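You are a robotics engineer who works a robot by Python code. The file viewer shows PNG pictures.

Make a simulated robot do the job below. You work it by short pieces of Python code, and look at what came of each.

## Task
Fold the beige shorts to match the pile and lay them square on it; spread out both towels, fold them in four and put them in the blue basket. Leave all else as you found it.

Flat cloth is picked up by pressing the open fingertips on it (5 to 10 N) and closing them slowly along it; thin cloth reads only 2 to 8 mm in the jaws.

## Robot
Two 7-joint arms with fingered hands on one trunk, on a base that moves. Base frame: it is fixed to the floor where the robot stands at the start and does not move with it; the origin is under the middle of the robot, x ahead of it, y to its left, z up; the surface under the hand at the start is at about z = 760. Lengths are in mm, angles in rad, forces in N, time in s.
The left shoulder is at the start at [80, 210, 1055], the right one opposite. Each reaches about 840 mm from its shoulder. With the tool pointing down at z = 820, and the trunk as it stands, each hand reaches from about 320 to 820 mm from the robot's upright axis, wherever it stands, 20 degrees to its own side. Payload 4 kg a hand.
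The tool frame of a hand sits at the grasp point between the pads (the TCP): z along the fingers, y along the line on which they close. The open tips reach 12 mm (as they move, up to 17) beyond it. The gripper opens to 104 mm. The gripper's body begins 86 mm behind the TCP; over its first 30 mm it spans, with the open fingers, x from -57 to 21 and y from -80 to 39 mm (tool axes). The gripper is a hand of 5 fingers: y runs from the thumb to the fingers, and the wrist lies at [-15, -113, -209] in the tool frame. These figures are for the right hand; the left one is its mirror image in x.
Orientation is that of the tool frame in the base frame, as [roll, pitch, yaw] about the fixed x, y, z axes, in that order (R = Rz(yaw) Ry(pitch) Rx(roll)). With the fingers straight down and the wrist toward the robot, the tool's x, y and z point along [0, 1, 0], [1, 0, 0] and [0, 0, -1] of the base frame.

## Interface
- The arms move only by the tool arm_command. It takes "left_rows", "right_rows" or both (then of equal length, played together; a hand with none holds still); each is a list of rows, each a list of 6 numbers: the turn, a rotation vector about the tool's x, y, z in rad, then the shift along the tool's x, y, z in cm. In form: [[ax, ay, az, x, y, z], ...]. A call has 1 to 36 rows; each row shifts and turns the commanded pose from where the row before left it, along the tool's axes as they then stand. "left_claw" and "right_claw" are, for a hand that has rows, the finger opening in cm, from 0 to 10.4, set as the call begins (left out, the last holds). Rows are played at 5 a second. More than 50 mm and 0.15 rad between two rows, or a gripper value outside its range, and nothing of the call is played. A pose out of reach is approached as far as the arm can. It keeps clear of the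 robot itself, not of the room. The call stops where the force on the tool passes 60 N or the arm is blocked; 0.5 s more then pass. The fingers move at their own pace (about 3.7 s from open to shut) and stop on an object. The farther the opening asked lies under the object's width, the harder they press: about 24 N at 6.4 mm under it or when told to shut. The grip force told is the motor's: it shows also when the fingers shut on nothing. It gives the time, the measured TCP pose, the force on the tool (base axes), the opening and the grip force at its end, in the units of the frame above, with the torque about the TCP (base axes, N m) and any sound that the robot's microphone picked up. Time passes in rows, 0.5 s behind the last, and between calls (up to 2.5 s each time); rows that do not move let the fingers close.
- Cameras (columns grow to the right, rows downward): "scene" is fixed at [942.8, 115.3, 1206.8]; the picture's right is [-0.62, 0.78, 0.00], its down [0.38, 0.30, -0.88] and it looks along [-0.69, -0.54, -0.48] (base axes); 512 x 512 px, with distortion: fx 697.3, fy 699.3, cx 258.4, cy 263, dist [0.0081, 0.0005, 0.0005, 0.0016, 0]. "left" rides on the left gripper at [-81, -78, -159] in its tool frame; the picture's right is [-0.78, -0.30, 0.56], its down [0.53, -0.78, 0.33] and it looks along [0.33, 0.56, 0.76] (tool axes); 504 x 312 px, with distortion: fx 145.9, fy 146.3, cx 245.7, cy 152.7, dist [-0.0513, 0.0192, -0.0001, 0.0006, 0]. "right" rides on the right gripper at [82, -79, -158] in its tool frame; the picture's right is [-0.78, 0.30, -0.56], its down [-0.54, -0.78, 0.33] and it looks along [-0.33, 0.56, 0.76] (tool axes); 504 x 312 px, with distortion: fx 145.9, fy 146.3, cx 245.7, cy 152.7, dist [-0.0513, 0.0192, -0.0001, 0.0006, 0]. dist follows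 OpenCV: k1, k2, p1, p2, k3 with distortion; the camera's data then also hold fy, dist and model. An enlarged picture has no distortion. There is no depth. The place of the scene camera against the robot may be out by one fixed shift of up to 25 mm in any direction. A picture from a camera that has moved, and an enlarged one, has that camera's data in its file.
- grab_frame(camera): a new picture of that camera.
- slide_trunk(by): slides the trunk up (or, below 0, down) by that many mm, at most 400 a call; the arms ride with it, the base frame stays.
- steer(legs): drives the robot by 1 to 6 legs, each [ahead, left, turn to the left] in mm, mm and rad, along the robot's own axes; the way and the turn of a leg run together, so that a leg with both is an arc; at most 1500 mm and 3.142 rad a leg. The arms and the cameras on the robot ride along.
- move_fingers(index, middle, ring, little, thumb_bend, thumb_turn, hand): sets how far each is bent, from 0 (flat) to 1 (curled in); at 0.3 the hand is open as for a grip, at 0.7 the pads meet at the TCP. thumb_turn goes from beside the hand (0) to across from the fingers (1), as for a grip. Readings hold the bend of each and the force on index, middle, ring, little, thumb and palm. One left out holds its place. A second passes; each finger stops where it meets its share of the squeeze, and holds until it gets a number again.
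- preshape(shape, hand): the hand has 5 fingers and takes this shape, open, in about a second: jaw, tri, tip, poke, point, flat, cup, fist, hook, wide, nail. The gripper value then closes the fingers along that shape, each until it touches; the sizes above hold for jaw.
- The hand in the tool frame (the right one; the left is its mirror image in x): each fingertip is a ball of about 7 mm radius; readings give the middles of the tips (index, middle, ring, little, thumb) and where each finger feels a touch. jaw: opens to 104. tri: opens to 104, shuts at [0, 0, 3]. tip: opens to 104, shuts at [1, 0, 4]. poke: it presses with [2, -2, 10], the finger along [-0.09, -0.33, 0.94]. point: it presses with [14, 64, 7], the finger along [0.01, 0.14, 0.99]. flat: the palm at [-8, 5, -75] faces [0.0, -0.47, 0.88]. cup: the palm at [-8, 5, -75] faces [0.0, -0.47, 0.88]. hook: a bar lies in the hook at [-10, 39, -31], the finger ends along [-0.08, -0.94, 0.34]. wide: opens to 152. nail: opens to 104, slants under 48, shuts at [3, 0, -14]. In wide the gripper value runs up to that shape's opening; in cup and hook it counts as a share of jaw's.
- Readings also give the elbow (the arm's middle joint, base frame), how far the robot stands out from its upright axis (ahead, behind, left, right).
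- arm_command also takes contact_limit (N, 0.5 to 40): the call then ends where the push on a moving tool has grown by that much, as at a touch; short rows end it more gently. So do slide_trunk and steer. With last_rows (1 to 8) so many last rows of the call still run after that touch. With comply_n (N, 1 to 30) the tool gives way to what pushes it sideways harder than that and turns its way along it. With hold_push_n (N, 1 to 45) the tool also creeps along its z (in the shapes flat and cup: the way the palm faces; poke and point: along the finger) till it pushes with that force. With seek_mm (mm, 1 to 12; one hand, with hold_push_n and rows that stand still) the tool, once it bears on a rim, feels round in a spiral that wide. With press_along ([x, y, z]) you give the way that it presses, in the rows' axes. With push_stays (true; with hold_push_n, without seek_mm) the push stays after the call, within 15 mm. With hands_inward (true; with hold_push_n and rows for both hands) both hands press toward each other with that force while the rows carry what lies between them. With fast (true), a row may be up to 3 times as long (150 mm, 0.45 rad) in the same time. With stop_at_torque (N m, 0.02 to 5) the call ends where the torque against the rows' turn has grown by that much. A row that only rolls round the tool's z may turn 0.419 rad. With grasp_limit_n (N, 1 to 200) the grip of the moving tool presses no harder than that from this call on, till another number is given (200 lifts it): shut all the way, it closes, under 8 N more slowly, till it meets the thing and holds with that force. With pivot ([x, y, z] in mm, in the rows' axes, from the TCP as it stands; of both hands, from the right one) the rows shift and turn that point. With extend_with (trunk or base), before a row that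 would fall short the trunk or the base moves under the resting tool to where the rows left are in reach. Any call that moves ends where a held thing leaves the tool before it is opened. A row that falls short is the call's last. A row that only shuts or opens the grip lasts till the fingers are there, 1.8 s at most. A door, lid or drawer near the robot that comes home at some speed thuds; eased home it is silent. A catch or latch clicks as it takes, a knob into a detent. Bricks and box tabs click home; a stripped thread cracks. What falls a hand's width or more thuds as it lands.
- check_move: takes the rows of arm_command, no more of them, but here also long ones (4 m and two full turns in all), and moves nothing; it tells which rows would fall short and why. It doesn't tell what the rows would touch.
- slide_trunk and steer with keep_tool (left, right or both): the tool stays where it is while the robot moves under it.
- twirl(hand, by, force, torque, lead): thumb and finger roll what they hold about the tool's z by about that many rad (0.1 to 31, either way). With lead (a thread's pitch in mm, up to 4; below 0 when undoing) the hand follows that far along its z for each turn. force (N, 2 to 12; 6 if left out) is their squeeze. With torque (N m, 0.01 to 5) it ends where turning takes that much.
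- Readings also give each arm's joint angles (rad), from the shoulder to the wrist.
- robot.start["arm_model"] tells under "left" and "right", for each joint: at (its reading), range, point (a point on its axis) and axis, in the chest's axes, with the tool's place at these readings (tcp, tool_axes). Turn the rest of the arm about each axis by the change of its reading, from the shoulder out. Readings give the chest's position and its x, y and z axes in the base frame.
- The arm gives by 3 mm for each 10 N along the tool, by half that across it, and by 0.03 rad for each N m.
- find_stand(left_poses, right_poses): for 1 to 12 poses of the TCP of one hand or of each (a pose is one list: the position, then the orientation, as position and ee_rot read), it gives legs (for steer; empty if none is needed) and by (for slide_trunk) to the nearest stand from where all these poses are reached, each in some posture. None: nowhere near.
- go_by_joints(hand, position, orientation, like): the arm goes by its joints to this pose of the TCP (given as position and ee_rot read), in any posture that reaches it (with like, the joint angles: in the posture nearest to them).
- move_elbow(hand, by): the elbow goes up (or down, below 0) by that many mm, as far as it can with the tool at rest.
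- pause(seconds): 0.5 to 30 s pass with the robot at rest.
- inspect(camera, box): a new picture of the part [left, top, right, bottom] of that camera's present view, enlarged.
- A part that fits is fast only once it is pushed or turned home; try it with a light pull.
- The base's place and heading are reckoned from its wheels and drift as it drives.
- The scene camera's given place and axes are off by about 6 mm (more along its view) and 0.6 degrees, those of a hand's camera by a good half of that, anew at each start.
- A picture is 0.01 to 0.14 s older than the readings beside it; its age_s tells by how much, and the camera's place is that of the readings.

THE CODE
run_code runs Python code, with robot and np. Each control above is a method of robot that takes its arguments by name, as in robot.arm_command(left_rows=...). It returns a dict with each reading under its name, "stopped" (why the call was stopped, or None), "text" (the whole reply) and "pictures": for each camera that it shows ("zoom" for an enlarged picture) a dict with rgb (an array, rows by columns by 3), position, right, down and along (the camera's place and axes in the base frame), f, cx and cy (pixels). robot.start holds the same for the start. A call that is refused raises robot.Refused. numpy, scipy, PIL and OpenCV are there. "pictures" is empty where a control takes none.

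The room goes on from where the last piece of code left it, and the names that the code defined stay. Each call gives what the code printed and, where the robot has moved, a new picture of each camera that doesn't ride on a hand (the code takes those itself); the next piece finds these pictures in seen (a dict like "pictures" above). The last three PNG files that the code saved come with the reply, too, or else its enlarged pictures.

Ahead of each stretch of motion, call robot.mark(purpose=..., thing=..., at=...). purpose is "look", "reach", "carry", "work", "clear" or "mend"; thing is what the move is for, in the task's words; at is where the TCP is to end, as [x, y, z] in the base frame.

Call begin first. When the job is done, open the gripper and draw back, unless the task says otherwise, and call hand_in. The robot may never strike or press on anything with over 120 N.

Request:
begin()

```text
The code runs in /workdir/runs/start0.
time: 0.0
left_position: [463.6, -53.7, 956.5]
left_ee_rot: [3.142, -0.002, 1.571]
left_force: [0.0, 0.0, 0.0]
left_ft_torque: [0.0, 0.0, 0.0]
left_gripper_width: 103.6
left_finger_force: 0.1
left_shape: jaw
left_bend: [0.3, 0.3, 0.3, 0.3, 0.3, 0.97]
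left_finger forces: [0.0, 0.0, 0.0, 0.0, 0.0, 0.1]
left_fingertips: [[-5.6, 57.6, 3.1], [10.9, 59.7, 4.1], [28.4, 61.0, -0.1], [43.0, 56.7, -18.6], [0.1, -58.9, 1.7]]
left_joint angles: [-1.319, 1.279, 0.794, 1.635, -1.194, -1.684, -0.042]
left_elbow: [137.0, -68.0, 955.0]
right_position: [420.2, -433.6, 924.8]
right_ee_rot: [-3.138, 0.0, 1.569]
right_force: [0.0, 0.0, 0.0]
right_ft_torque: [0.0, 0.0, 0.0]
right_gripper_width: 103.6
right_finger_force: 0.1
right_shape: jaw
right_bend: [0.3, 0.3, 0.3, 0.3, 0.3, 0.97]
right_finger forces: [0.1, 0.1, 0.1, 0.0, 0.1, 0.1]
right_fingertips: [[5.3, 57.3, 2.5], [-10.5, 58.7, 3.2], [-28.2, 58.8, 0.3], [-43.5, 57.5, -18.7], [0.2, -59.8, 1.9]]
right_joint angles: [1.456, 1.161, -0.834, 1.82, 1.196, -1.696, 0.049]
right_elbow: [96.0, -480.0, 923.0]
trunk travel left (down, up): [-430.0, 410.0]
robot x, y, heading: [-1.6, -0.8, -0.002]
stands out: [540.0, 270.0, 290.0, 550.0]
chest position: [1.9, -2.2, 1054.6]
chest axes: [[1.0, 0.0, -0.0018], [0.0, 1.0, 0.0021], [0.0018, -0.0021, 1.0]]
at 0 s; pictures: scene
```

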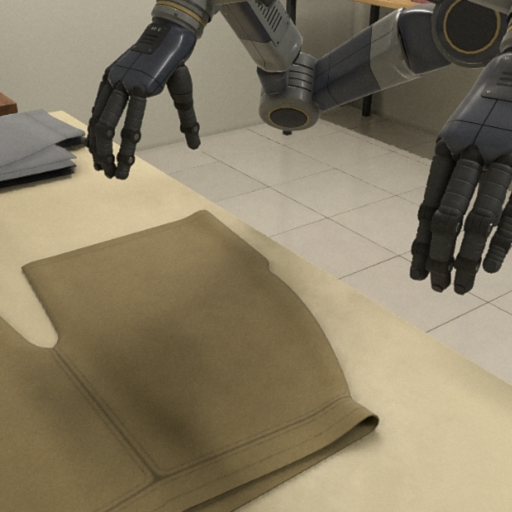

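```python
from PIL import Image
import json
print(robot.start.keys())
print(robot.start['arm_model'])
def save(p,name,scale=1):
    im=Image.fromarray(p['rgb'].astype(np.uint8))
    if scale!=1: im=im.resize((int(im.width*scale),int(im.height*scale)),Image.LANCZOS)
    im.save(name)
P={}
for c in ['left','right','scene']:
    r=robot.grab_frame(camera=c)
    P[c]=r['pictures'][c]
    print({k:v for k,v in P[c].items() if k!='rgb'})
    save(P[c],c+'.png',2)
```

```text
dict_keys(['stopped', 'text', 'time', 'left_position', 'left_ee_rot', 'left_force', 'left_ft_torque', 'left_gripper_width', 'left_finger_force', 'left_shape', 'left_bend', 'left_finger forces', 'left_fingertips', 'left_joint angles', 'left_elbow', 'right_position', 'right_ee_rot', 'right_force', 'right_ft_torque', 'right_gripper_width', 'right_finger_force', 'right_shape', 'right_bend', 'right_finger forces', 'right_fingertips', 'right_joint angles', 'right_elbow', 'trunk travel left (down, up)', 'robot x, y, heading', 'stands out', 'chest position', 'chest axes', 'pictures', 'arm_model'])
{'left': {'at': [-1.31947, 1.2795, 0.79395, 1.63555, -1.19328, -1.68424, -0.04189], 'range': [[-1.8675, 1.8675], [-1.15192, 2.16421], [-2.56563, 2.56563], [0.03491, 2.56563], [-2.86234, 2.86234], [-2.00713, 2.00713], [-3.00197, 3.00197]], 'point': [[78.0, 212.4, 69.8], [78.1, 212.2, -0.2], [99.6, 128.7, -25.8], [134.9, -66.0, -99.1], [198.6, -43.2, -28.1], [346.0, -34.3, 112.7], [388.3, -34.4, 56.9]], 'axis': [[-0.0018, 0.0021, 1.0], [-0.9686, -0.2487, -0.0012], [-0.2388, 0.9284, 0.2848], [-0.6293, -0.3713, 0.6827], [-0.7226, -0.0439, -0.6899], [0.034, -0.999, 0.0279], [-0.6042, 0.0017, 0.7968]], 'slides': [False, False, False, False, False, False, False], 'tcp': [460.1, -49.8, -96.2], 'tool_axes': [[-0.0007, 1.0, -0.0027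], [1.0, 0.0007, 0.003], [0.003, -0.0027, -1.0]]}, 'right': {'at': [1.4563, 1.16012, -0.83444, 1.8209, 1.1952, -1.69663, 0.04939], 'range': [[-1.8675, 1.8675], [-1.15192, 2.16421], [-2.56563, 2.56563], [0.03491, 2.56563], [-2.86234, 2.86234], [-2.00713, 2.00713], [-3.00197, 3.00197]], 'point': [[78.0, -207.6, 70.7], [78.1, -207.8, 0.7], [87.6, -289.8, -35.1], [94.4, -477.7, -130.8], [157.3, -454.3, -59.3], [303.3, -443.9, 82.8], [345.4, -444.1, 26.9]], 'axis': [[0.0018, -0.0021, -1.0], [-0.9935, -0.1142, -0.0016], [0.1055, -0.9117, -0.3971], [-0.6347, -0.3692, 0.6789], [0.7156, 0.0507, 0.6966], [0.0385, -0.9987, 0.0332], [0.6021, -0.0033, -0.7984]], 'slides': [False, False, False, False, False, False, False], 'tcp': [416.8, -429.7, -126.4], 'tool_axes': [[0.001, 1.0, -0.0034], [1.0, -0.001, 0.0004], [0.0004, -0.0034, -1.0]]}}
{'position': array([ 385.1, -135.9, 1114. ]), 'right': array([-0.295 , -0.7761, -0.5574]), 'down': array([-0.7778,  0.5339, -0.3317]), 'along': array([ 0.5549,  0.3357, -0.7612]), 'f': 145.9, 'cx': 245.7, 'cy': 152.7, 'fy': 146.3, 'dist': array([-0.0513,  0.0192, -0.0001,  0.0006,  0.    ]), 'model': 'radial', 'age_s': 0.086}
{'position': array([ 341.9, -351.4, 1083.2]), 'right': array([ 0.2976, -0.7762,  0.5558]), 'down': array([-0.7779, -0.5346, -0.3301]), 'along': array([ 0.5534, -0.3341, -0.763 ]), 'f': 145.9, 'cx': 245.7, 'cy': 152.7, 'fy': 146.3, 'dist': array([-0.0513,  0.0192, -0.0001,  0.0006,  0.    ]), 'model': 'radial', 'age_s': 0.096}
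{'position': array([ 942.8,  115.3, 1206.8]), 'right': array([-0.6197,  0.7848,  0.    ]), 'down': array([ 0.3752,  0.2963, -0.8783]), 'along': array([-0.6893, -0.5443, -0.4781]), 'f': 697.3, 'cx': 258.4, 'cy': 263.0, 'fy': 699.3, 'dist': array([0.0081, 0.0005, 0.0005, 0.0016, 0.    ]), 'model': 'radial', 'age_s': 0.085}
at 0 s; pictures: left.png, right.png, scene.png
```

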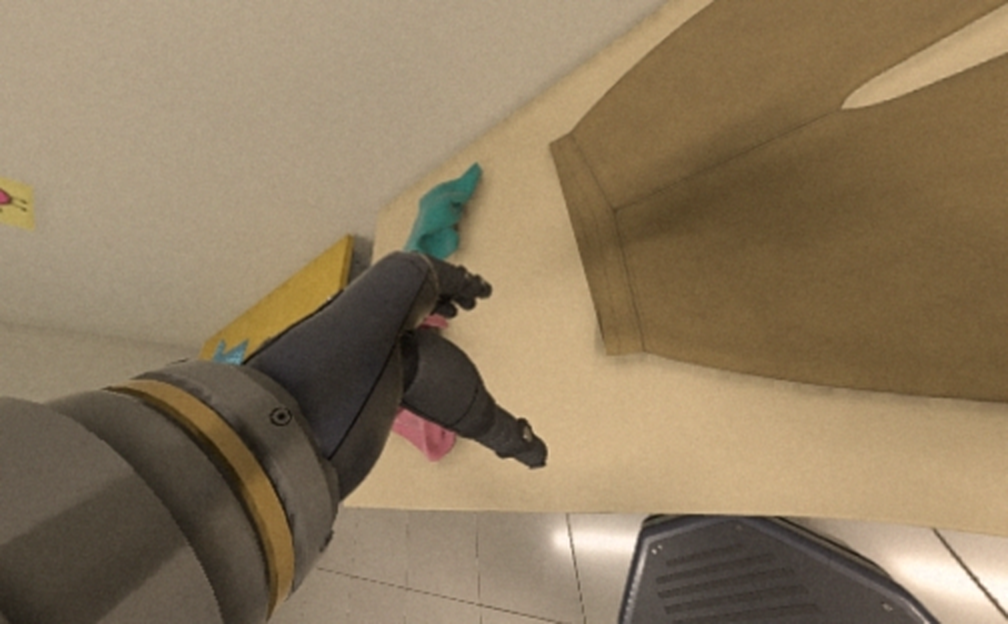

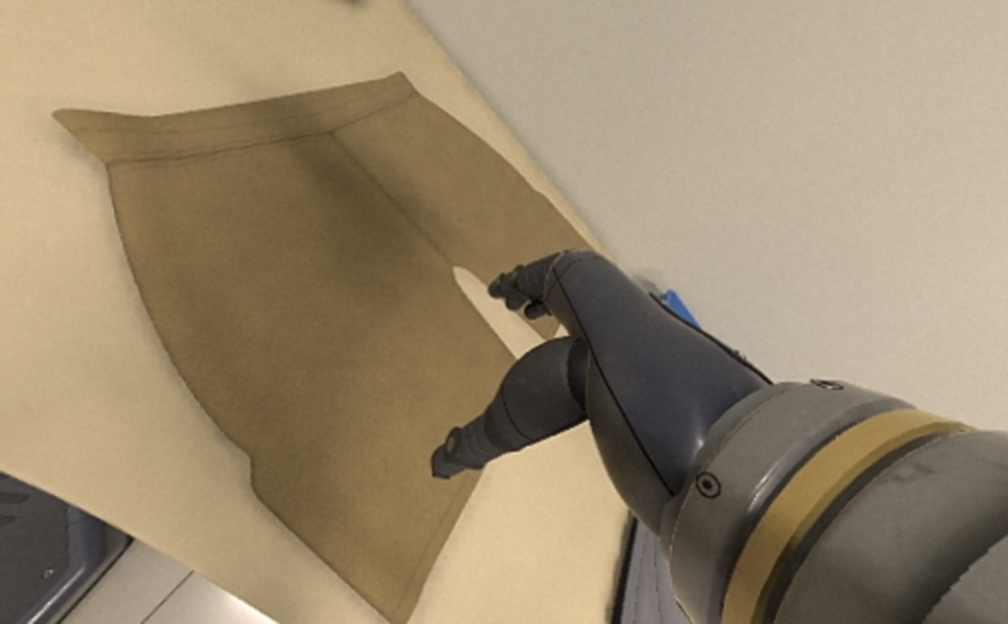

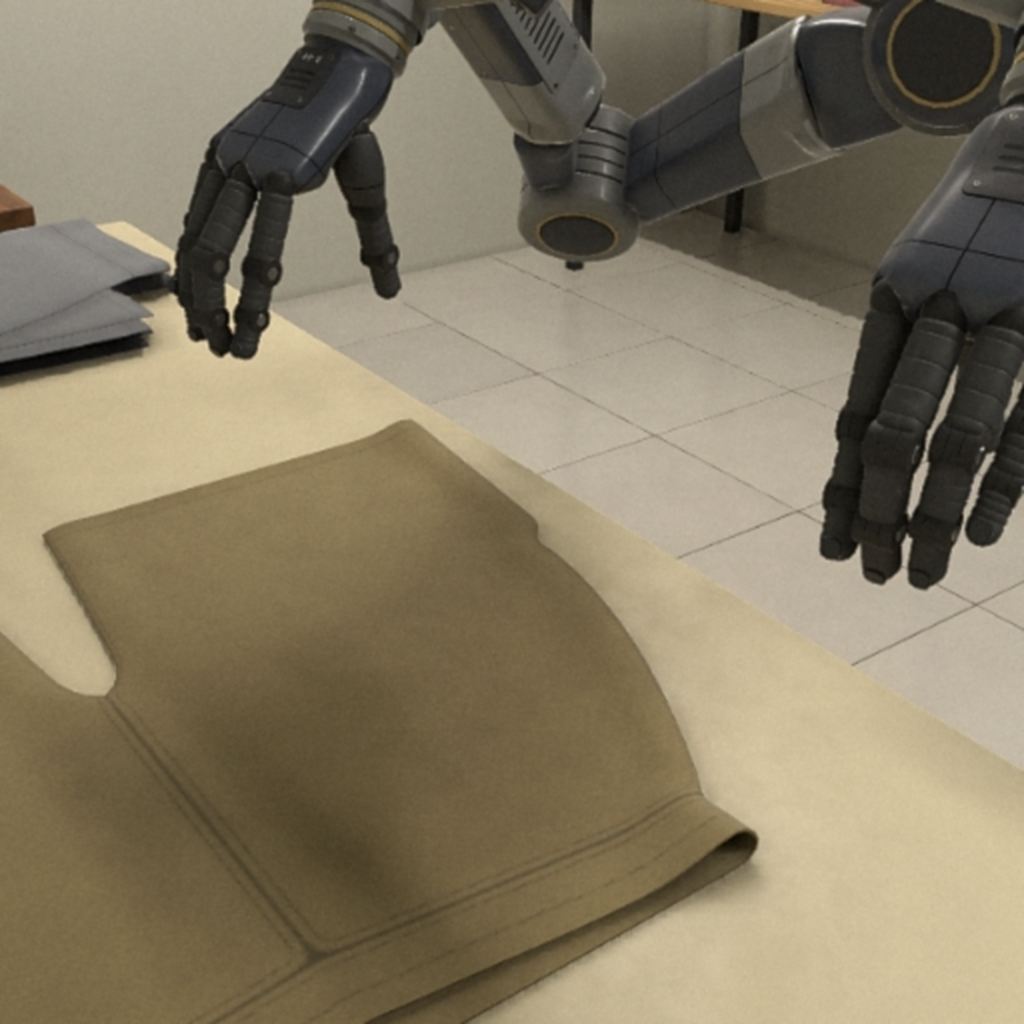

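```python
import cv2
from scipy.spatial.transform import Rotation as Rot
from PIL import ImageDraw
def proj(p,X):
    X=np.asarray(X,float); d=X-np.asarray(p['position'])
    z=d@np.asarray(p['along']); x=d@np.asarray(p['right'])/z; y=d@np.asarray(p['down'])/z
    k=p.get('dist'); 
    if k is None: k=np.zeros(5)
    r2=x*x+y*y; rad=1+k[0]*r2+k[1]*r2**2+k[4]*r2**3
    xd=x*rad+2*k[2]*x*y+k[3]*(r2+2*x*x); yd=y*rad+k[2]*(r2+2*y*y)+2*k[3]*x*y
    return np.stack([p['f']*xd+p['cx'],p.get('fy',p['f'])*yd+p['cy']],-1),z
def ray(p,uv):
    uv=np.asarray(uv,float)
    k=p.get('dist')
    if k is None: k=np.zeros(5)
    xd=(uv[...,0]-p['cx'])/p['f']; yd=(uv[...,1]-p['cy'])/p.get('fy',p['f'])
    x=xd.copy();y=yd.copy()
    for i in range(40):
        r2=x*x+y*y; rad=1+k[0]*r2+k[1]*r2**2+k[4]*r2**3
        x=(xd-(2*k[2]*x*y+k[3]*(r2+2*x*x)))/rad; y=(yd-(k[2]*(r2+2*y*y)+2*k[3]*x*y))/rad
    d=x[...,None]*np.asarray(p['right'])+y[...,None]*np.asarray(p['down'])+np.asarray(p['along'])
    return d/np.linalg.norm(d,axis=-1,keepdims=True)
def bp(p,uv,z=760):
    d=ray(p,np.atleast_2d(uv)); o=np.asarray(p['position'])
    t=(z-o[2])/d[...,2]
    return np.squeeze(o+t[...,None]*d)
def tri(ps,uvs):
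    A=np.zeros((3,3));b=np.zeros(3)
    L=[]
    for p,uv in zip(ps,uvs):
        d=ray(p,np.atleast_2d(uv))[0];M=np.eye(3)-np.outer(d,d);A+=M;b+=M@np.asarray(p['position']);L.append((M,np.asarray(p['position'])))
    X=np.linalg.solve(A,b)
    return X,[float(np.linalg.norm(M@(X-o))) for M,o in L]
def ortho(p,xr=(200,1100),yr=(-1100,800),s=0.7,z=760,grid=100,name=None):
    # image: up=+x, left=+y
    H=int((xr[1]-xr[0])*s);W=int((yr[1]-yr[0])*s)
    yy=yr[1]-(np.arange(W)+.5)/s; xx=xr[1]-(np.arange(H)+.5)/s
    X=np.stack(np.broadcast_arrays(xx[:,None],yy[None,:],z),-1)
    uv,zz=proj(p,X)
    uv[zz<=10]=-100
    d=X-np.asarray(p['position']); ang=zz/np.linalg.norm(d,axis=-1); uv[ang<0.35]=-100
    im=cv2.remap(np.ascontiguousarray(p['rgb']).astype(np.uint8),uv[...,0].astype(np.float32),uv[...,1].astype(np.float32),cv2.INTER_CUBIC)
    I=Image.fromarray(im)
    if grid:
        D=ImageDraw.Draw(I,'RGBA')
        for x in range(int(np.ceil(xr[0]/grid))*grid,int(xr[1])+1,grid):
            v=(xr[1]-x)*s;D.line([(0,v),(W,v)],fill=(0,0,255,60));D.text((2,v-11),str(x),fill=(255,0,0,255))
        for y in range(int(np.ceil(yr[0]/grid))*grid,int(yr[1])+1,grid):
            u=(yr[1]-y)*s;D.line([(u,0),(u,H)],fill=(0,0,255,60));D.text((u+2,2),str(y),fill=(255,0,0,255))
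    if name: I.save(name)
    return I
for c in P: ortho(P[c],name='o_'+c+'.png',yr=(-1200,900))
```

```text
at 0 s; pictures: o_left.png, o_right.png, o_scene.png
```

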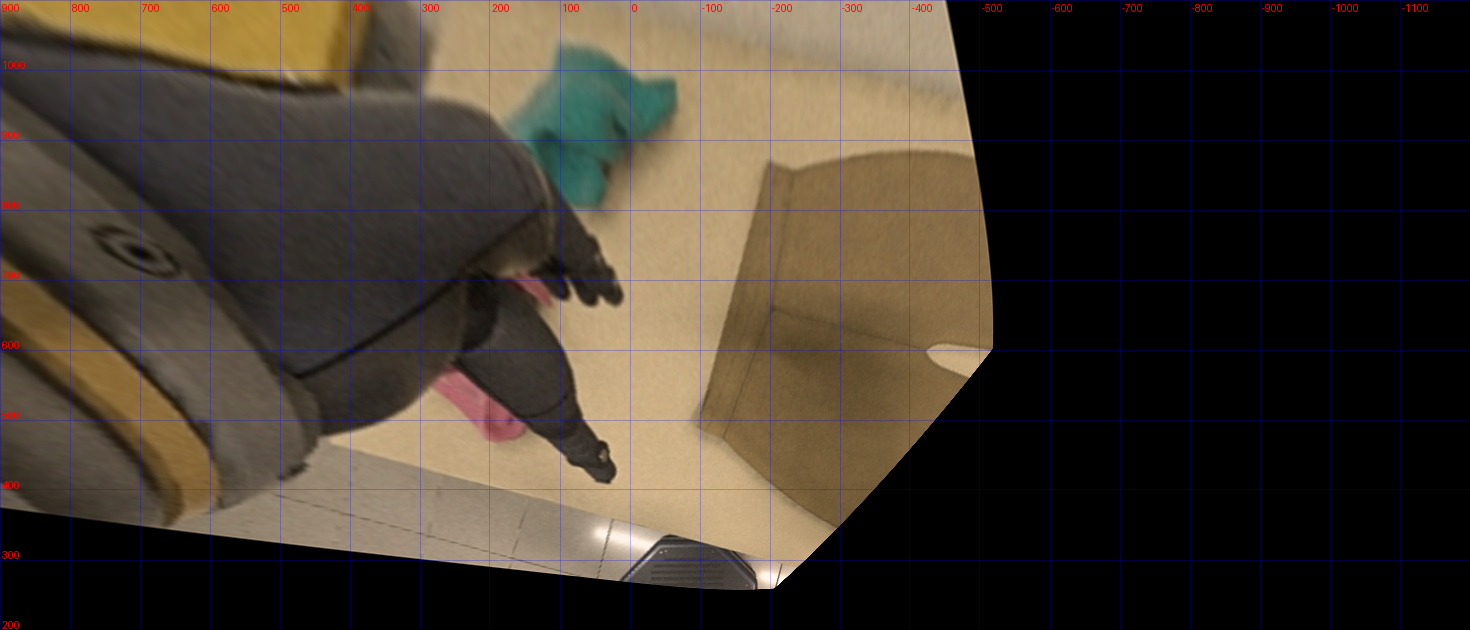

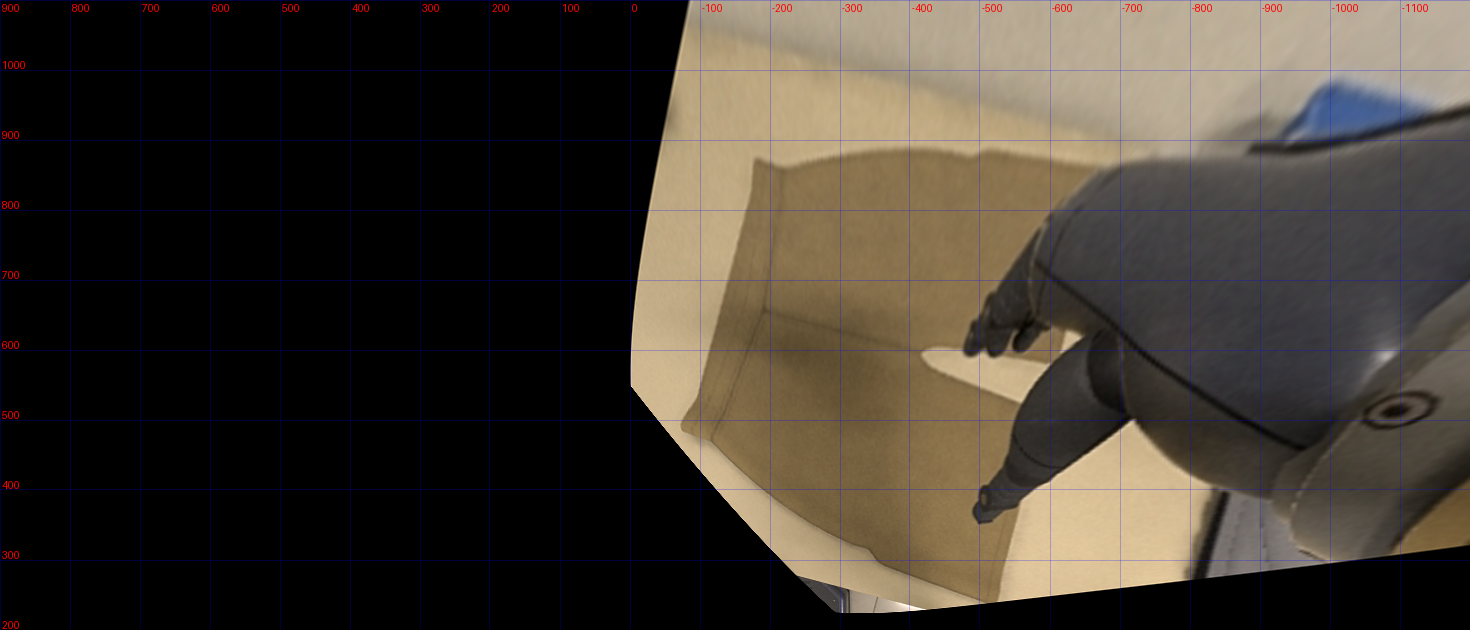

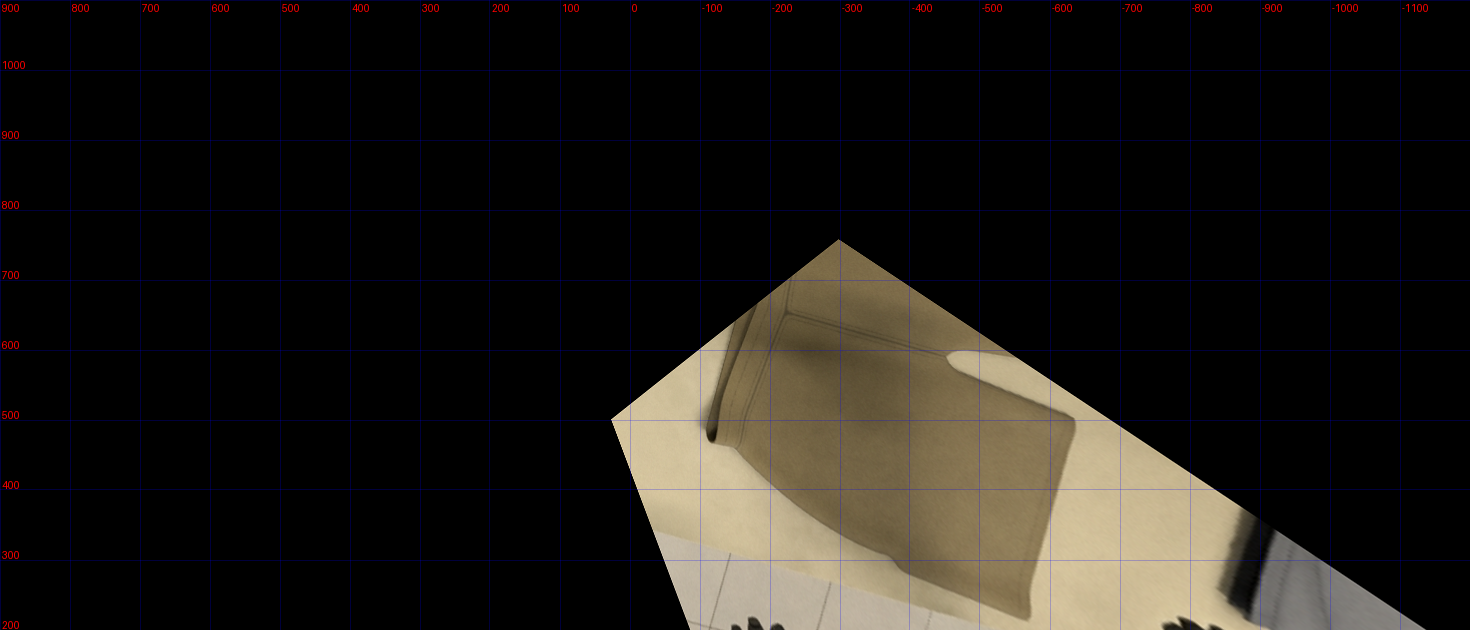

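```python
r=robot.inspect(camera='scene',box=[0,90,120,210]); Z1=r['pictures']['zoom']; save(Z1,'z1.png',1.5)
print({k:v for k,v in Z1.items() if k!='rgb'},Z1['rgb'].shape)
r=robot.inspect(camera='right',box=[270,110,400,312]); Z2=r['pictures']['zoom']; save(Z2,'z2.png',1.5)
print({k:v for k,v in Z2.items() if k!='rgb'},Z2['rgb'].shape)
r=robot.inspect(camera='left',box=[80,50,300,260]); Z3=r['pictures']['zoom']; save(Z3,'z3.png',1.5)
```

```text
{'position': array([ 942.8,  115.3, 1206.8]), 'right': array([-0.6197,  0.7848,  0.    ]), 'down': array([ 0.3752,  0.2963, -0.8783]), 'along': array([-0.6893, -0.5443, -0.4781]), 'f': 2974.5, 'cx': 1102.8, 'cy': 736.7, 'age_s': 0.085} (512, 512, 3)
{'position': array([ 341.9, -351.4, 1083.2]), 'right': array([ 0.2976, -0.7762,  0.5558]), 'down': array([-0.7779, -0.5346, -0.3301]), 'along': array([ 0.5534, -0.3341, -0.763 ]), 'f': 218.7, 'cx': 114.1, 'cy': 65.8, 'age_s': 0.096} (313, 504, 3)
at 0 s; pictures: z1.png, z2.png, z3.png
```

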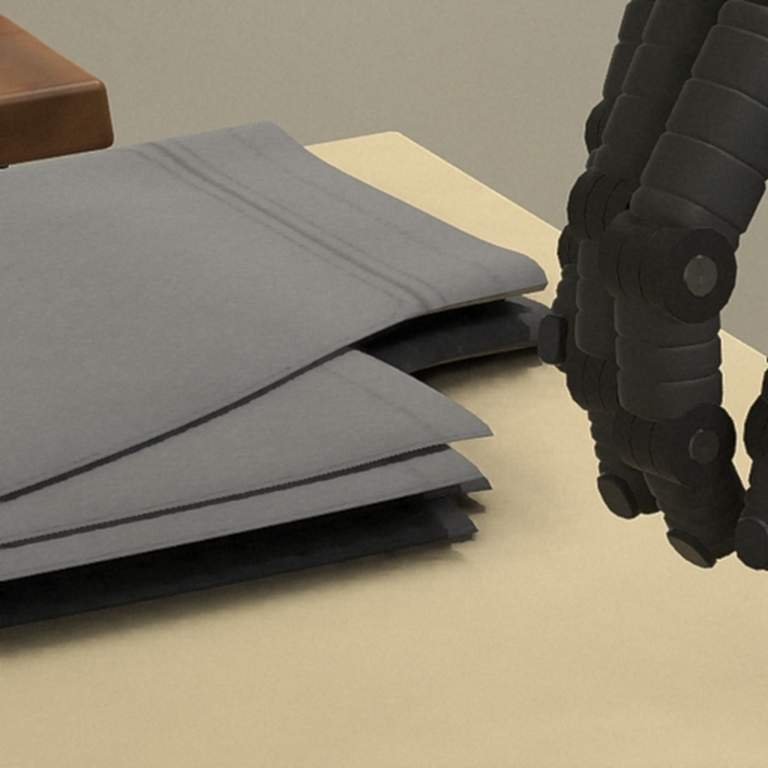

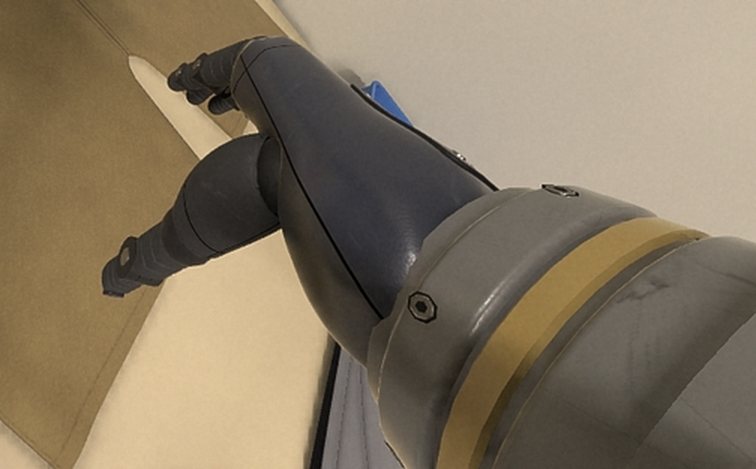

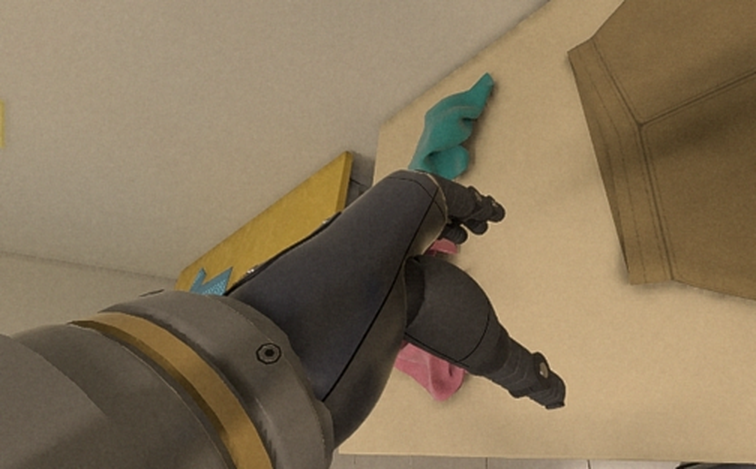

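```python
L,R_,S=P['left'],P['right'],P['scene']
print('seam T',tri([L,R_],[(617/2,208/2),(332/2,132/2)]),tri([L,R_,S],[(617/2,208/2),(332/2,132/2),(315/2,957/2)]))
print('crotch',tri([L,R_],[(841/2,107/2),(453/2,267/2)]),tri([L,R_,S],[(841/2,107/2),(453/2,267/2),(105/2,696/2)]))
print('front edge',bp(L,[(345/2,507/2),(640/2,513/2),(1000/2,533/2)]),bp(R_,[(0,472/2),(275/2,623/2)]),bp(S,[(130/2,222/2),(540/2,475/2),(1020/2,767/2)]))
print('back edge',bp(L,[(382/2,210/2),(660/2,5/2)]),bp(R_,[(403/2,0),(600/2,250/2)]))
print('pile',bp(Z1,[(547/1.5,289/1.5),(272/1.5,122/1.5),(492/1.5,435/1.5)],z=785), bp(Z1,[(472/1.5,540/1.5),(0,628/1.5),(397/1.5,132/1.5)],z=760))
r=robot.inspect(camera='left',box=[290,230,500,312]); save(r['pictures']['zoom'],'z1.png',2)
r=robot.inspect(camera='right',box=[0,200,160,312]); save(r['pictures']['zoom'],'z2.png',2)
```

```text
seam T (array([ 640.53786992, -203.66533368,  781.16311165]), [1.1514483827413002, 1.1514483827415662]) (array([ 654.61947506, -206.41880398,  769.56107924]), [2.9661743703179515, 9.351718825974578, 10.475071330115364])
crotch (array([ 592.20950551, -417.00885416,  765.73556507]), [2.8261399466762898, 2.826139946676001]) (array([ 596.79056438, -423.24803111,  766.53290109]), [3.780325558883721, 9.40282469629602, 12.921168812530292])
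front edge [[ 462.83446091  421.7853463   760.        ]
 [ 339.28670537  -48.6605321   760.        ]
 [ 290.7352282  -238.26726574  760.        ]] [[ 277.27305068 -238.75080609  760.        ]
 [ 228.73347794 -421.51920075  760.        ]] [[   10.87685775 -1170.96332907   760.        ]
 [  228.34875411  -427.63471308   760.        ]
 [  340.62663015   -34.7045016    760.        ]]
back edge [[1128.00849277  229.41539772  760.        ]
 [ 960.0519291  -467.16159944  760.        ]] [[1065.27763258  -80.08389543  760.        ]
 [ 876.78111007 -695.41636681  760.        ]]
pile [[  140.09202943  -938.66153291   785.        ]
 [   83.16326853 -1148.54176316   785.        ]
 [  230.99564474  -851.13936688   785.        ]] [[  245.42349263  -846.53602737   760.        ]
 [  361.71364912  -892.92316554   760.        ]
 [   12.70904152 -1178.93495884   760.        ]]
at 0 s; pictures: z1.png, z2.png
```

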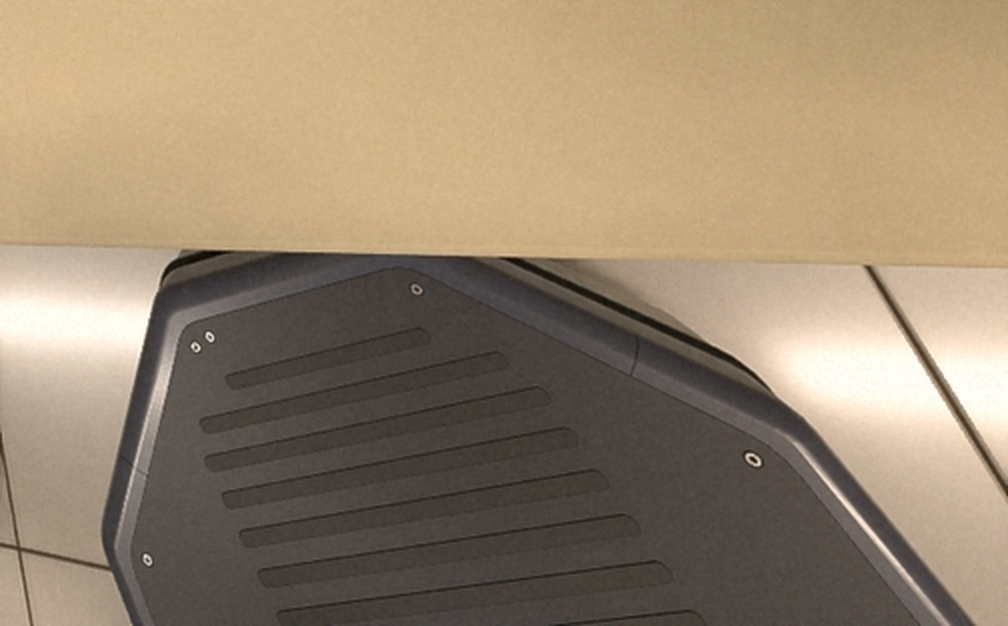

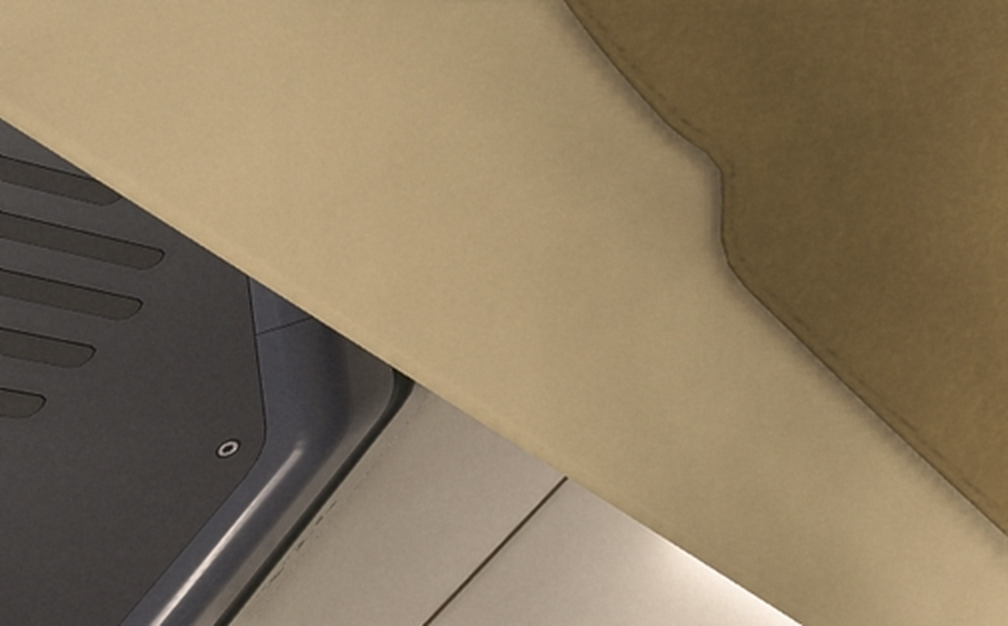

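```python
import time
from scipy.spatial.transform import Slerp
from scipy.interpolate import CubicSpline, PchipInterpolator
TH=-0.272
TF={'th':TH,'o':np.zeros(3)}
def Rz(a): return Rot.from_euler('z',a).as_matrix()
def Ry(a): return Rot.from_euler('y',a).as_matrix()
def Rx(a): return Rot.from_euler('x',a).as_matrix()
def t2b(X): return np.asarray(X,float)@Rz(TF['th']).T+TF['o']
def b2t(X): return (np.asarray(X,float)-TF['o'])@Rz(TF['th'])
R0=np.array([[0,1,0],[1,0,0],[0,0,-1]],float).T
def RT(yaw=0,tilt=0,roll=0):  # degrees, table frame
    return Rz(np.radians(yaw))@Ry(-np.radians(tilt))@Rx(np.radians(roll))@R0
def camT(p):
    q=dict(p); M=Rz(TF['th'])
    q['position']=b2t(p['position'])
    for k in ['right','down','along']: q[k]=np.asarray(p[k])@M
    return q
ST=dict(robot.start)
def upd(r):
    for k,v in r.items():
        if k!='pictures': ST[k]=v
    return r
def pose(h):
    return b2t(ST[h+'_position']), Rz(TF['th']).T@Rot.from_euler('xyz',ST[h+'_ee_rot']).as_matrix()
def ypr(R):
    a=Rot.from_matrix(R@R0.T).as_euler('ZYX',degrees=True); return np.array([a[0],-a[1],a[2]])
def basepose():
    x,y,h=ST['robot x, y, heading']; return b2t([x,y,0])[:2],h-TF['th']
def show(hs=('left','right')):
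    print('t',ST['time'],'stopped',ST['stopped'],'base',np.round(basepose()[0]),round(np.degrees(basepose()[1]),1),'chest z',ST['chest position'][2])
    for h in hs:
        p,R=pose(h)
        print(' ',h,np.round(p,1),np.round(ypr(R),1),'F',np.round(np.asarray(ST[h+'_force'])@Rz(TF['th']),1),'w',ST[h+'_gripper_width'],'gf',ST[h+'_finger_force'],ST[h+'_finger forces'],'elb',np.round(b2t(ST[h+'_elbow'])))
def rows_from(p,R,poses):
    rows=[]
    for q,Q in poses:
        q=np.asarray(q,float)
        rows.append(list(Rot.from_matrix(R.T@Q).as_rotvec())+list(R.T@(q-p)/10)); p,R=q,Q
    return [[float(v) for v in r] for r in rows]
def plan(paths,step=40,ang=0.13,n=None,ease=True,start=None):
    # paths: {hand:[(pos,R),...]} with equally many waypoints; smooth, synchronised
    W={h:[(start[h] if start and h in start else pose(h))]+[(np.asarray(a,float),b) for a,b in w] for h,w in paths.items()}
    K=len(next(iter(W.values())))
    seg=[max(max(np.linalg.norm(w[i+1][0]-w[i][0])/step,Rot.from_matrix(w[i][1].T@w[i+1][1]).magnitude()/ang) for w in W.values())+1e-3 for i in range(K-1)]
    s=np.r_[0,np.cumsum(seg)]
    N=n or max(1,int(np.ceil(s[-1]))+(1 if ease and s[-1]>2 else 0))
    while True:
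        wts=np.ones(N)
        if ease and N>=4: wts[0]=0.55;wts[-1]=0.45
        ss=np.minimum(np.cumsum(wts)/wts.sum()*s[-1],s[-1])
        out={};ok=True
        for h,w in W.items():
            pp=PchipInterpolator(s,np.array([a for a,b in w]))(ss); RR=Slerp(s,Rot.from_matrix(np.array([b for a,b in w])))(ss).as_matrix()
            out[h]=rows_from(*w[0],list(zip(pp,RR)))
            A=np.array(out[h])
            if np.linalg.norm(A[:,3:],axis=1).max()>4.9 or np.linalg.norm(A[:,:3],axis=1).max()>0.148: ok=False
        if ok: return out
        N+=1
def check(paths,**k):
    rows=plan(paths,**k); r=robot.check_move(**{h+'_rows':v[:36] for h,v in rows.items()}); print(len(next(iter(rows.values()))),'rows:',r['text'][:900]); return r
def go(paths,claw=None,step=40,ang=0.13,n=None,ease=True,hold=0,quiet=False,**kw):
    rows=plan(paths,step,ang,n,ease)
    for h in rows: rows[h]+= [[0.]*6]*hold
    N=len(next(iter(rows.values())))
    for i in range(0,N,36):
        a={h+'_rows':v[i:i+36] for h,v in rows.items()}
        if claw and i==0:
            for h,c in claw.items(): a[h+'_claw']=c
        r=upd(robot.arm_command(**a,**kw))
        if r['stopped']: break
    if not quiet: show(tuple(paths))
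    return r
def mark(purpose,thing,at): robot.mark(purpose=purpose,thing=thing,at=[float(v) for v in np.round(t2b(at))])
def drive(n,u,hd=0,**kw):
    p,h=basepose(); d=np.array([n,u])-p; dh=np.radians(hd)-h
    c,s=np.cos(h+dh/2),np.sin(h+dh/2); k=1 if abs(dh)<1e-4 else (dh/2)/np.sin(dh/2)
    leg=[float(k*(c*d[0]+s*d[1])),float(k*(-s*d[0]+c*d[1])),float(dh)]
    r=upd(robot.steer(legs=[leg],**kw)); print('leg',np.round(leg,3)); show(); return r
def grab(c): return camT(robot.grab_frame(camera=c)['pictures'][c])
def zoom(c,box): return camT(robot.inspect(camera=c,box=[int(b) for b in box])['pictures']['zoom'])
CAM={'left':(np.array([-81,-78,-159.]),),'right':(np.array([82,-79,-158.]),)}
CAMT={}
for h in ['left','right']:
    p,R=pose(h); q=camT(P[h]); CAMT[h]={k:R.T@q[k] for k in ['right','down','along']}; CAMT[h]['position']=R.T@(q['position']-p)
def simcam(h,p,R):
    q=dict(P[h]); 
    for k in ['right','down','along']: q[k]=R@CAMT[h][k]
    q['position']=np.asarray(p)+R@CAMT[h]['position']; return q
show()
print(b2t([[140,-938,785],[83,-1148,785],[245,-846,760],[361,-893,760]]))
pile=np.array([[390,-750,780],[390,-1080,780],[660,-750,780],[660,-1080,780],[700,-1400,800]])
for p,R in [([400,-830,1000],RT(-70)),([380,-900,1020],RT(-60)),([420,-880,1020],RT(-80))]:
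    q=simcam('right',p,R); print(np.round(q['position']),np.round(proj(q,pile)[0]).tolist())
r=check({'right':[([400,-550,1020],RT(-70))]}); print(r.keys())
```

```text
t 0.0 stopped None base [-1. -1.] 15.5 chest z 1054.6
  left [461.   72.8 956.5] [15.6 -0.   0.1] F [0. 0. 0.] w 103.6 gf 0.1 [0.0, 0.0, 0.0, 0.0, 0.0, 0.1] elb [150. -29. 955.]
  right [ 521.2 -304.8  924.8] [15.5 -0.2  0. ] F [0. 0. 0.] w 103.6 gf 0.1 [0.1, 0.1, 0.1, 0.0, 0.1, 0.1] elb [ 221. -437.  923.]
[[  386.85459111  -865.90272279   785.        ]
 [  388.36844043 -1083.49571041   785.        ]
 [  463.27774244  -749.07591962   760.        ]
 [  587.64000803  -763.18360894   760.        ]]
[ 450. -728. 1158.] [[172.0, 227.0], [251.0, 147.0], [78.0, 128.0], [201.0, 85.0], [248.0, 58.0]]
[ 412. -791. 1178.] [[125.0, 238.0], [239.0, 163.0], [51.0, 120.0], [197.0, 95.0], [252.0, 75.0]]
[ 487. -788. 1178.] [[167.0, 257.0], [238.0, 153.0], [30.0, 179.0], [174.0, 95.0], [222.0, 53.0]]
13 rows: every row is in reach
right fingertips at the last pose, as now bent (base frame): [[247.0, -694.0, 1018.0], [230.0, -696.0, 1017.0], [213.0, -697.0, 1021.0], [198.0, -697.0, 1040.0], [232.0, -578.0, 1019.0]]
dict_keys(['stopped', 'text', 'every row is in reach', 'right fingertips at the last pose, as now bent (base frame)', 'pictures'])
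at 0 s; pictures: scene
```

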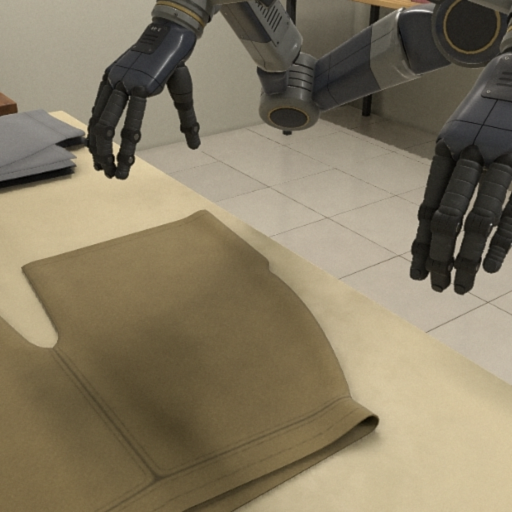

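```python
t0=time.time()
mark('reach','beige shorts',[470,-660,925])
drive(50,-230,0)
print(time.time()-t0)
mark('look','pile',[420,-900,1020])
check({'right':[([420,-900,1020],RT(-60))]})
r=go({'right':[([420,-900,1020],RT(-60))]})
print(r['text'][:300]); print(time.time()-t0)
A=grab('right'); save(A,'a.png',2); B=grab('left'); save(B,'b.png',2)
```

```text
leg [  20.126 -234.337   -0.27 ]
t 2.5 stopped None base [  52. -234.] 0.6 chest z 1054.6
  left [ 516.  -284.5  956.6] [ 0.4 -0.1  0.1] F [0.7 0.5 1.5] w 103.6 gf 0.1 [0.1, 0.0, 0.0, 0.0, 0.1, 0.0] elb [ 190. -301.  955.]
  right [ 475.6 -664.9  924.8] [ 0.3 -0.2  0.1] F [ 0.4 -1.3  0.8] w 103.6 gf 0.1 [0.1, 0.0, 0.0, 0.0, 0.0, 0.0] elb [ 152. -713.  923.]
2.091919183731079
10 rows: every row is in reach
right fingertips at the last pose, as now bent (base frame): [[182.0, -1033.0, 1018.0], [166.0, -1038.0, 1017.0], [150.0, -1043.0, 1021.0], [135.0, -1045.0, 1040.0], [147.0, -921.0, 1019.0]]
t 5.7 stopped None base [  52. -234.] 0.6 chest z 1054.4
  right [ 419.  -898.5 1020.8] [-60.    0.1   0.1] F [-1.3 -0.3 -1.6] w 103.6 gf 0.0 [0.1, 0.1, 0.0, 0.1, 0.0, 0.1] elb [ 141. -743. 1022.]
time: 5.7
left_position: [420.6, -412.8, 956.5]
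left_ee_rot: [-3.14, -0.002, 1.305]
left_force: [1.3, -1.6, 2.3]
left_ft_torque: [0.29, 0.29, 0.18]
left_gripper_width: 103.6
left_finger_force: 0.0
left_shape: jaw
left_bend: [0.3, 0.3, 0.3, 0.3, 0.3, 0.97]
left_finger forces: [0.0, 0.0, 0.0, 0.0, 0.1
5.0223236083984375
at 6 s; pictures: scene, a.png, b.png
```

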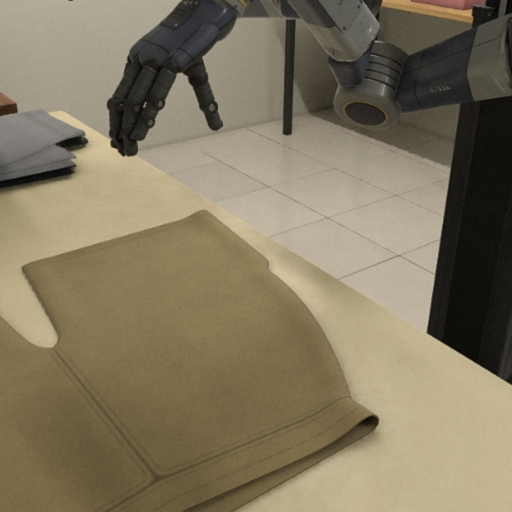

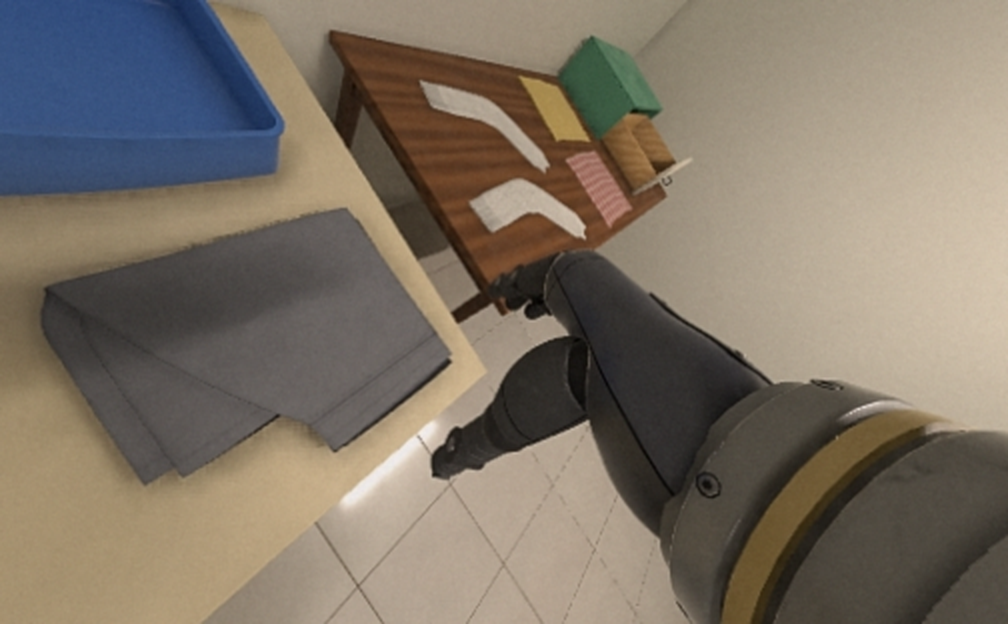

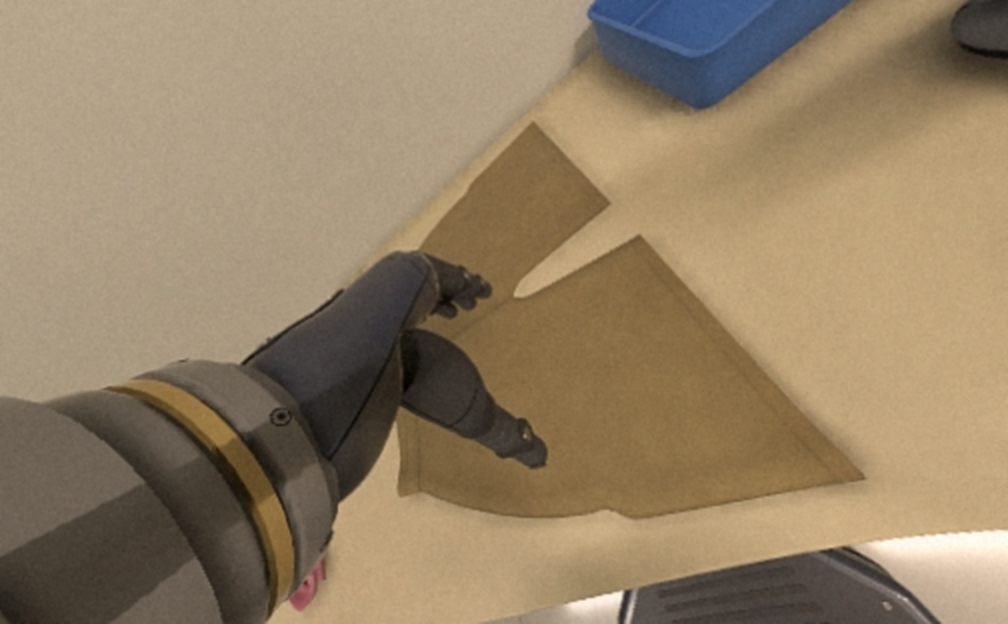

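```python
def tiles(c,boxes=None):
    base=grab(c)
    if boxes is None:
        if c=='scene': boxes=[[0,0,512,512]]
        else: boxes=[[x,y,x+168,y+104] for x in (0,112,224,336) for y in (0,70,140,208)]
    return [base]+[zoom(c,b) for b in boxes]
def oimg(ps,xr,yr,s=1.5,z=760,grid=50,name=None,pts=None,gain=1.0):
    if isinstance(ps,dict): ps=[ps]
    H=int((xr[1]-xr[0])*s);W=int((yr[1]-yr[0])*s)
    yy=yr[1]-(np.arange(W)+.5)/s; xx=xr[1]-(np.arange(H)+.5)/s
    X=np.stack(np.broadcast_arrays(xx[:,None],yy[None,:],float(z)),-1)
    acc=np.zeros((H,W,3));wt=np.zeros((H,W))
    for p in ps:
        uv,zz=proj(p,X); d=X-p['position']; ang=zz/np.linalg.norm(d,axis=-1)
        h,w=p['rgb'].shape[:2]
        m=np.minimum(np.minimum(uv[...,0],w-1-uv[...,0]),np.minimum(uv[...,1],h-1-uv[...,1]))
        ww=np.clip(m,0,40)*(ang>0.33)*(p['f']/146)**4
        if ww.max()<=0: continue
        uv=np.clip(uv,-10,2000)
        im=cv2.remap(np.ascontiguousarray(p['rgb']).astype(np.uint8),uv[...,0].astype(np.float32),uv[...,1].astype(np.float32),cv2.INTER_CUBIC)
        acc+=im*ww[...,None];wt+=ww
    arr=np.clip(acc/np.maximum(wt,1e-9)[...,None]*gain,0,255).astype(np.uint8)
    I=Image.fromarray(arr); D=ImageDraw.Draw(I,'RGBA')
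    if grid:
        for x in range(int(np.ceil(xr[0]/grid))*grid,int(xr[1])+1,grid):
            v=(xr[1]-x)*s;D.line([(0,v),(W,v)],fill=(0,0,255,70 if x%100==0 else 30));D.text((2,v-11),str(x),fill=(255,0,0,255))
        for y in range(int(np.ceil(yr[0]/grid))*grid,int(yr[1])+1,grid):
            u=(yr[1]-y)*s;D.line([(u,0),(u,H)],fill=(0,0,255,70 if y%100==0 else 30));D.text((u+2,2),str(y),fill=(255,0,0,255))
    if pts is not None:
        for q in pts:
            u=(yr[1]-q[1])*s;v=(xr[1]-q[0])*s;D.ellipse([u-3,v-3,u+3,v+3],outline=(255,0,0,255))
    if name: I.save(name)
    return arr
t0=time.time()
TA=tiles('right'); TB=tiles('left'); print(time.time()-t0)
oimg(TA,(300,1100),(-1200,-500),s=1.4,z=785,name='a.png',gain=1.3)
oimg(TB,(300,1100),(-800,150),s=1.3,z=765,name='b.png',gain=1.1)
SC=grab('scene'); save(SC,'c.png',2)
```

```text
9.788017988204956
at 6 s; pictures: a.png, b.png, c.png
```

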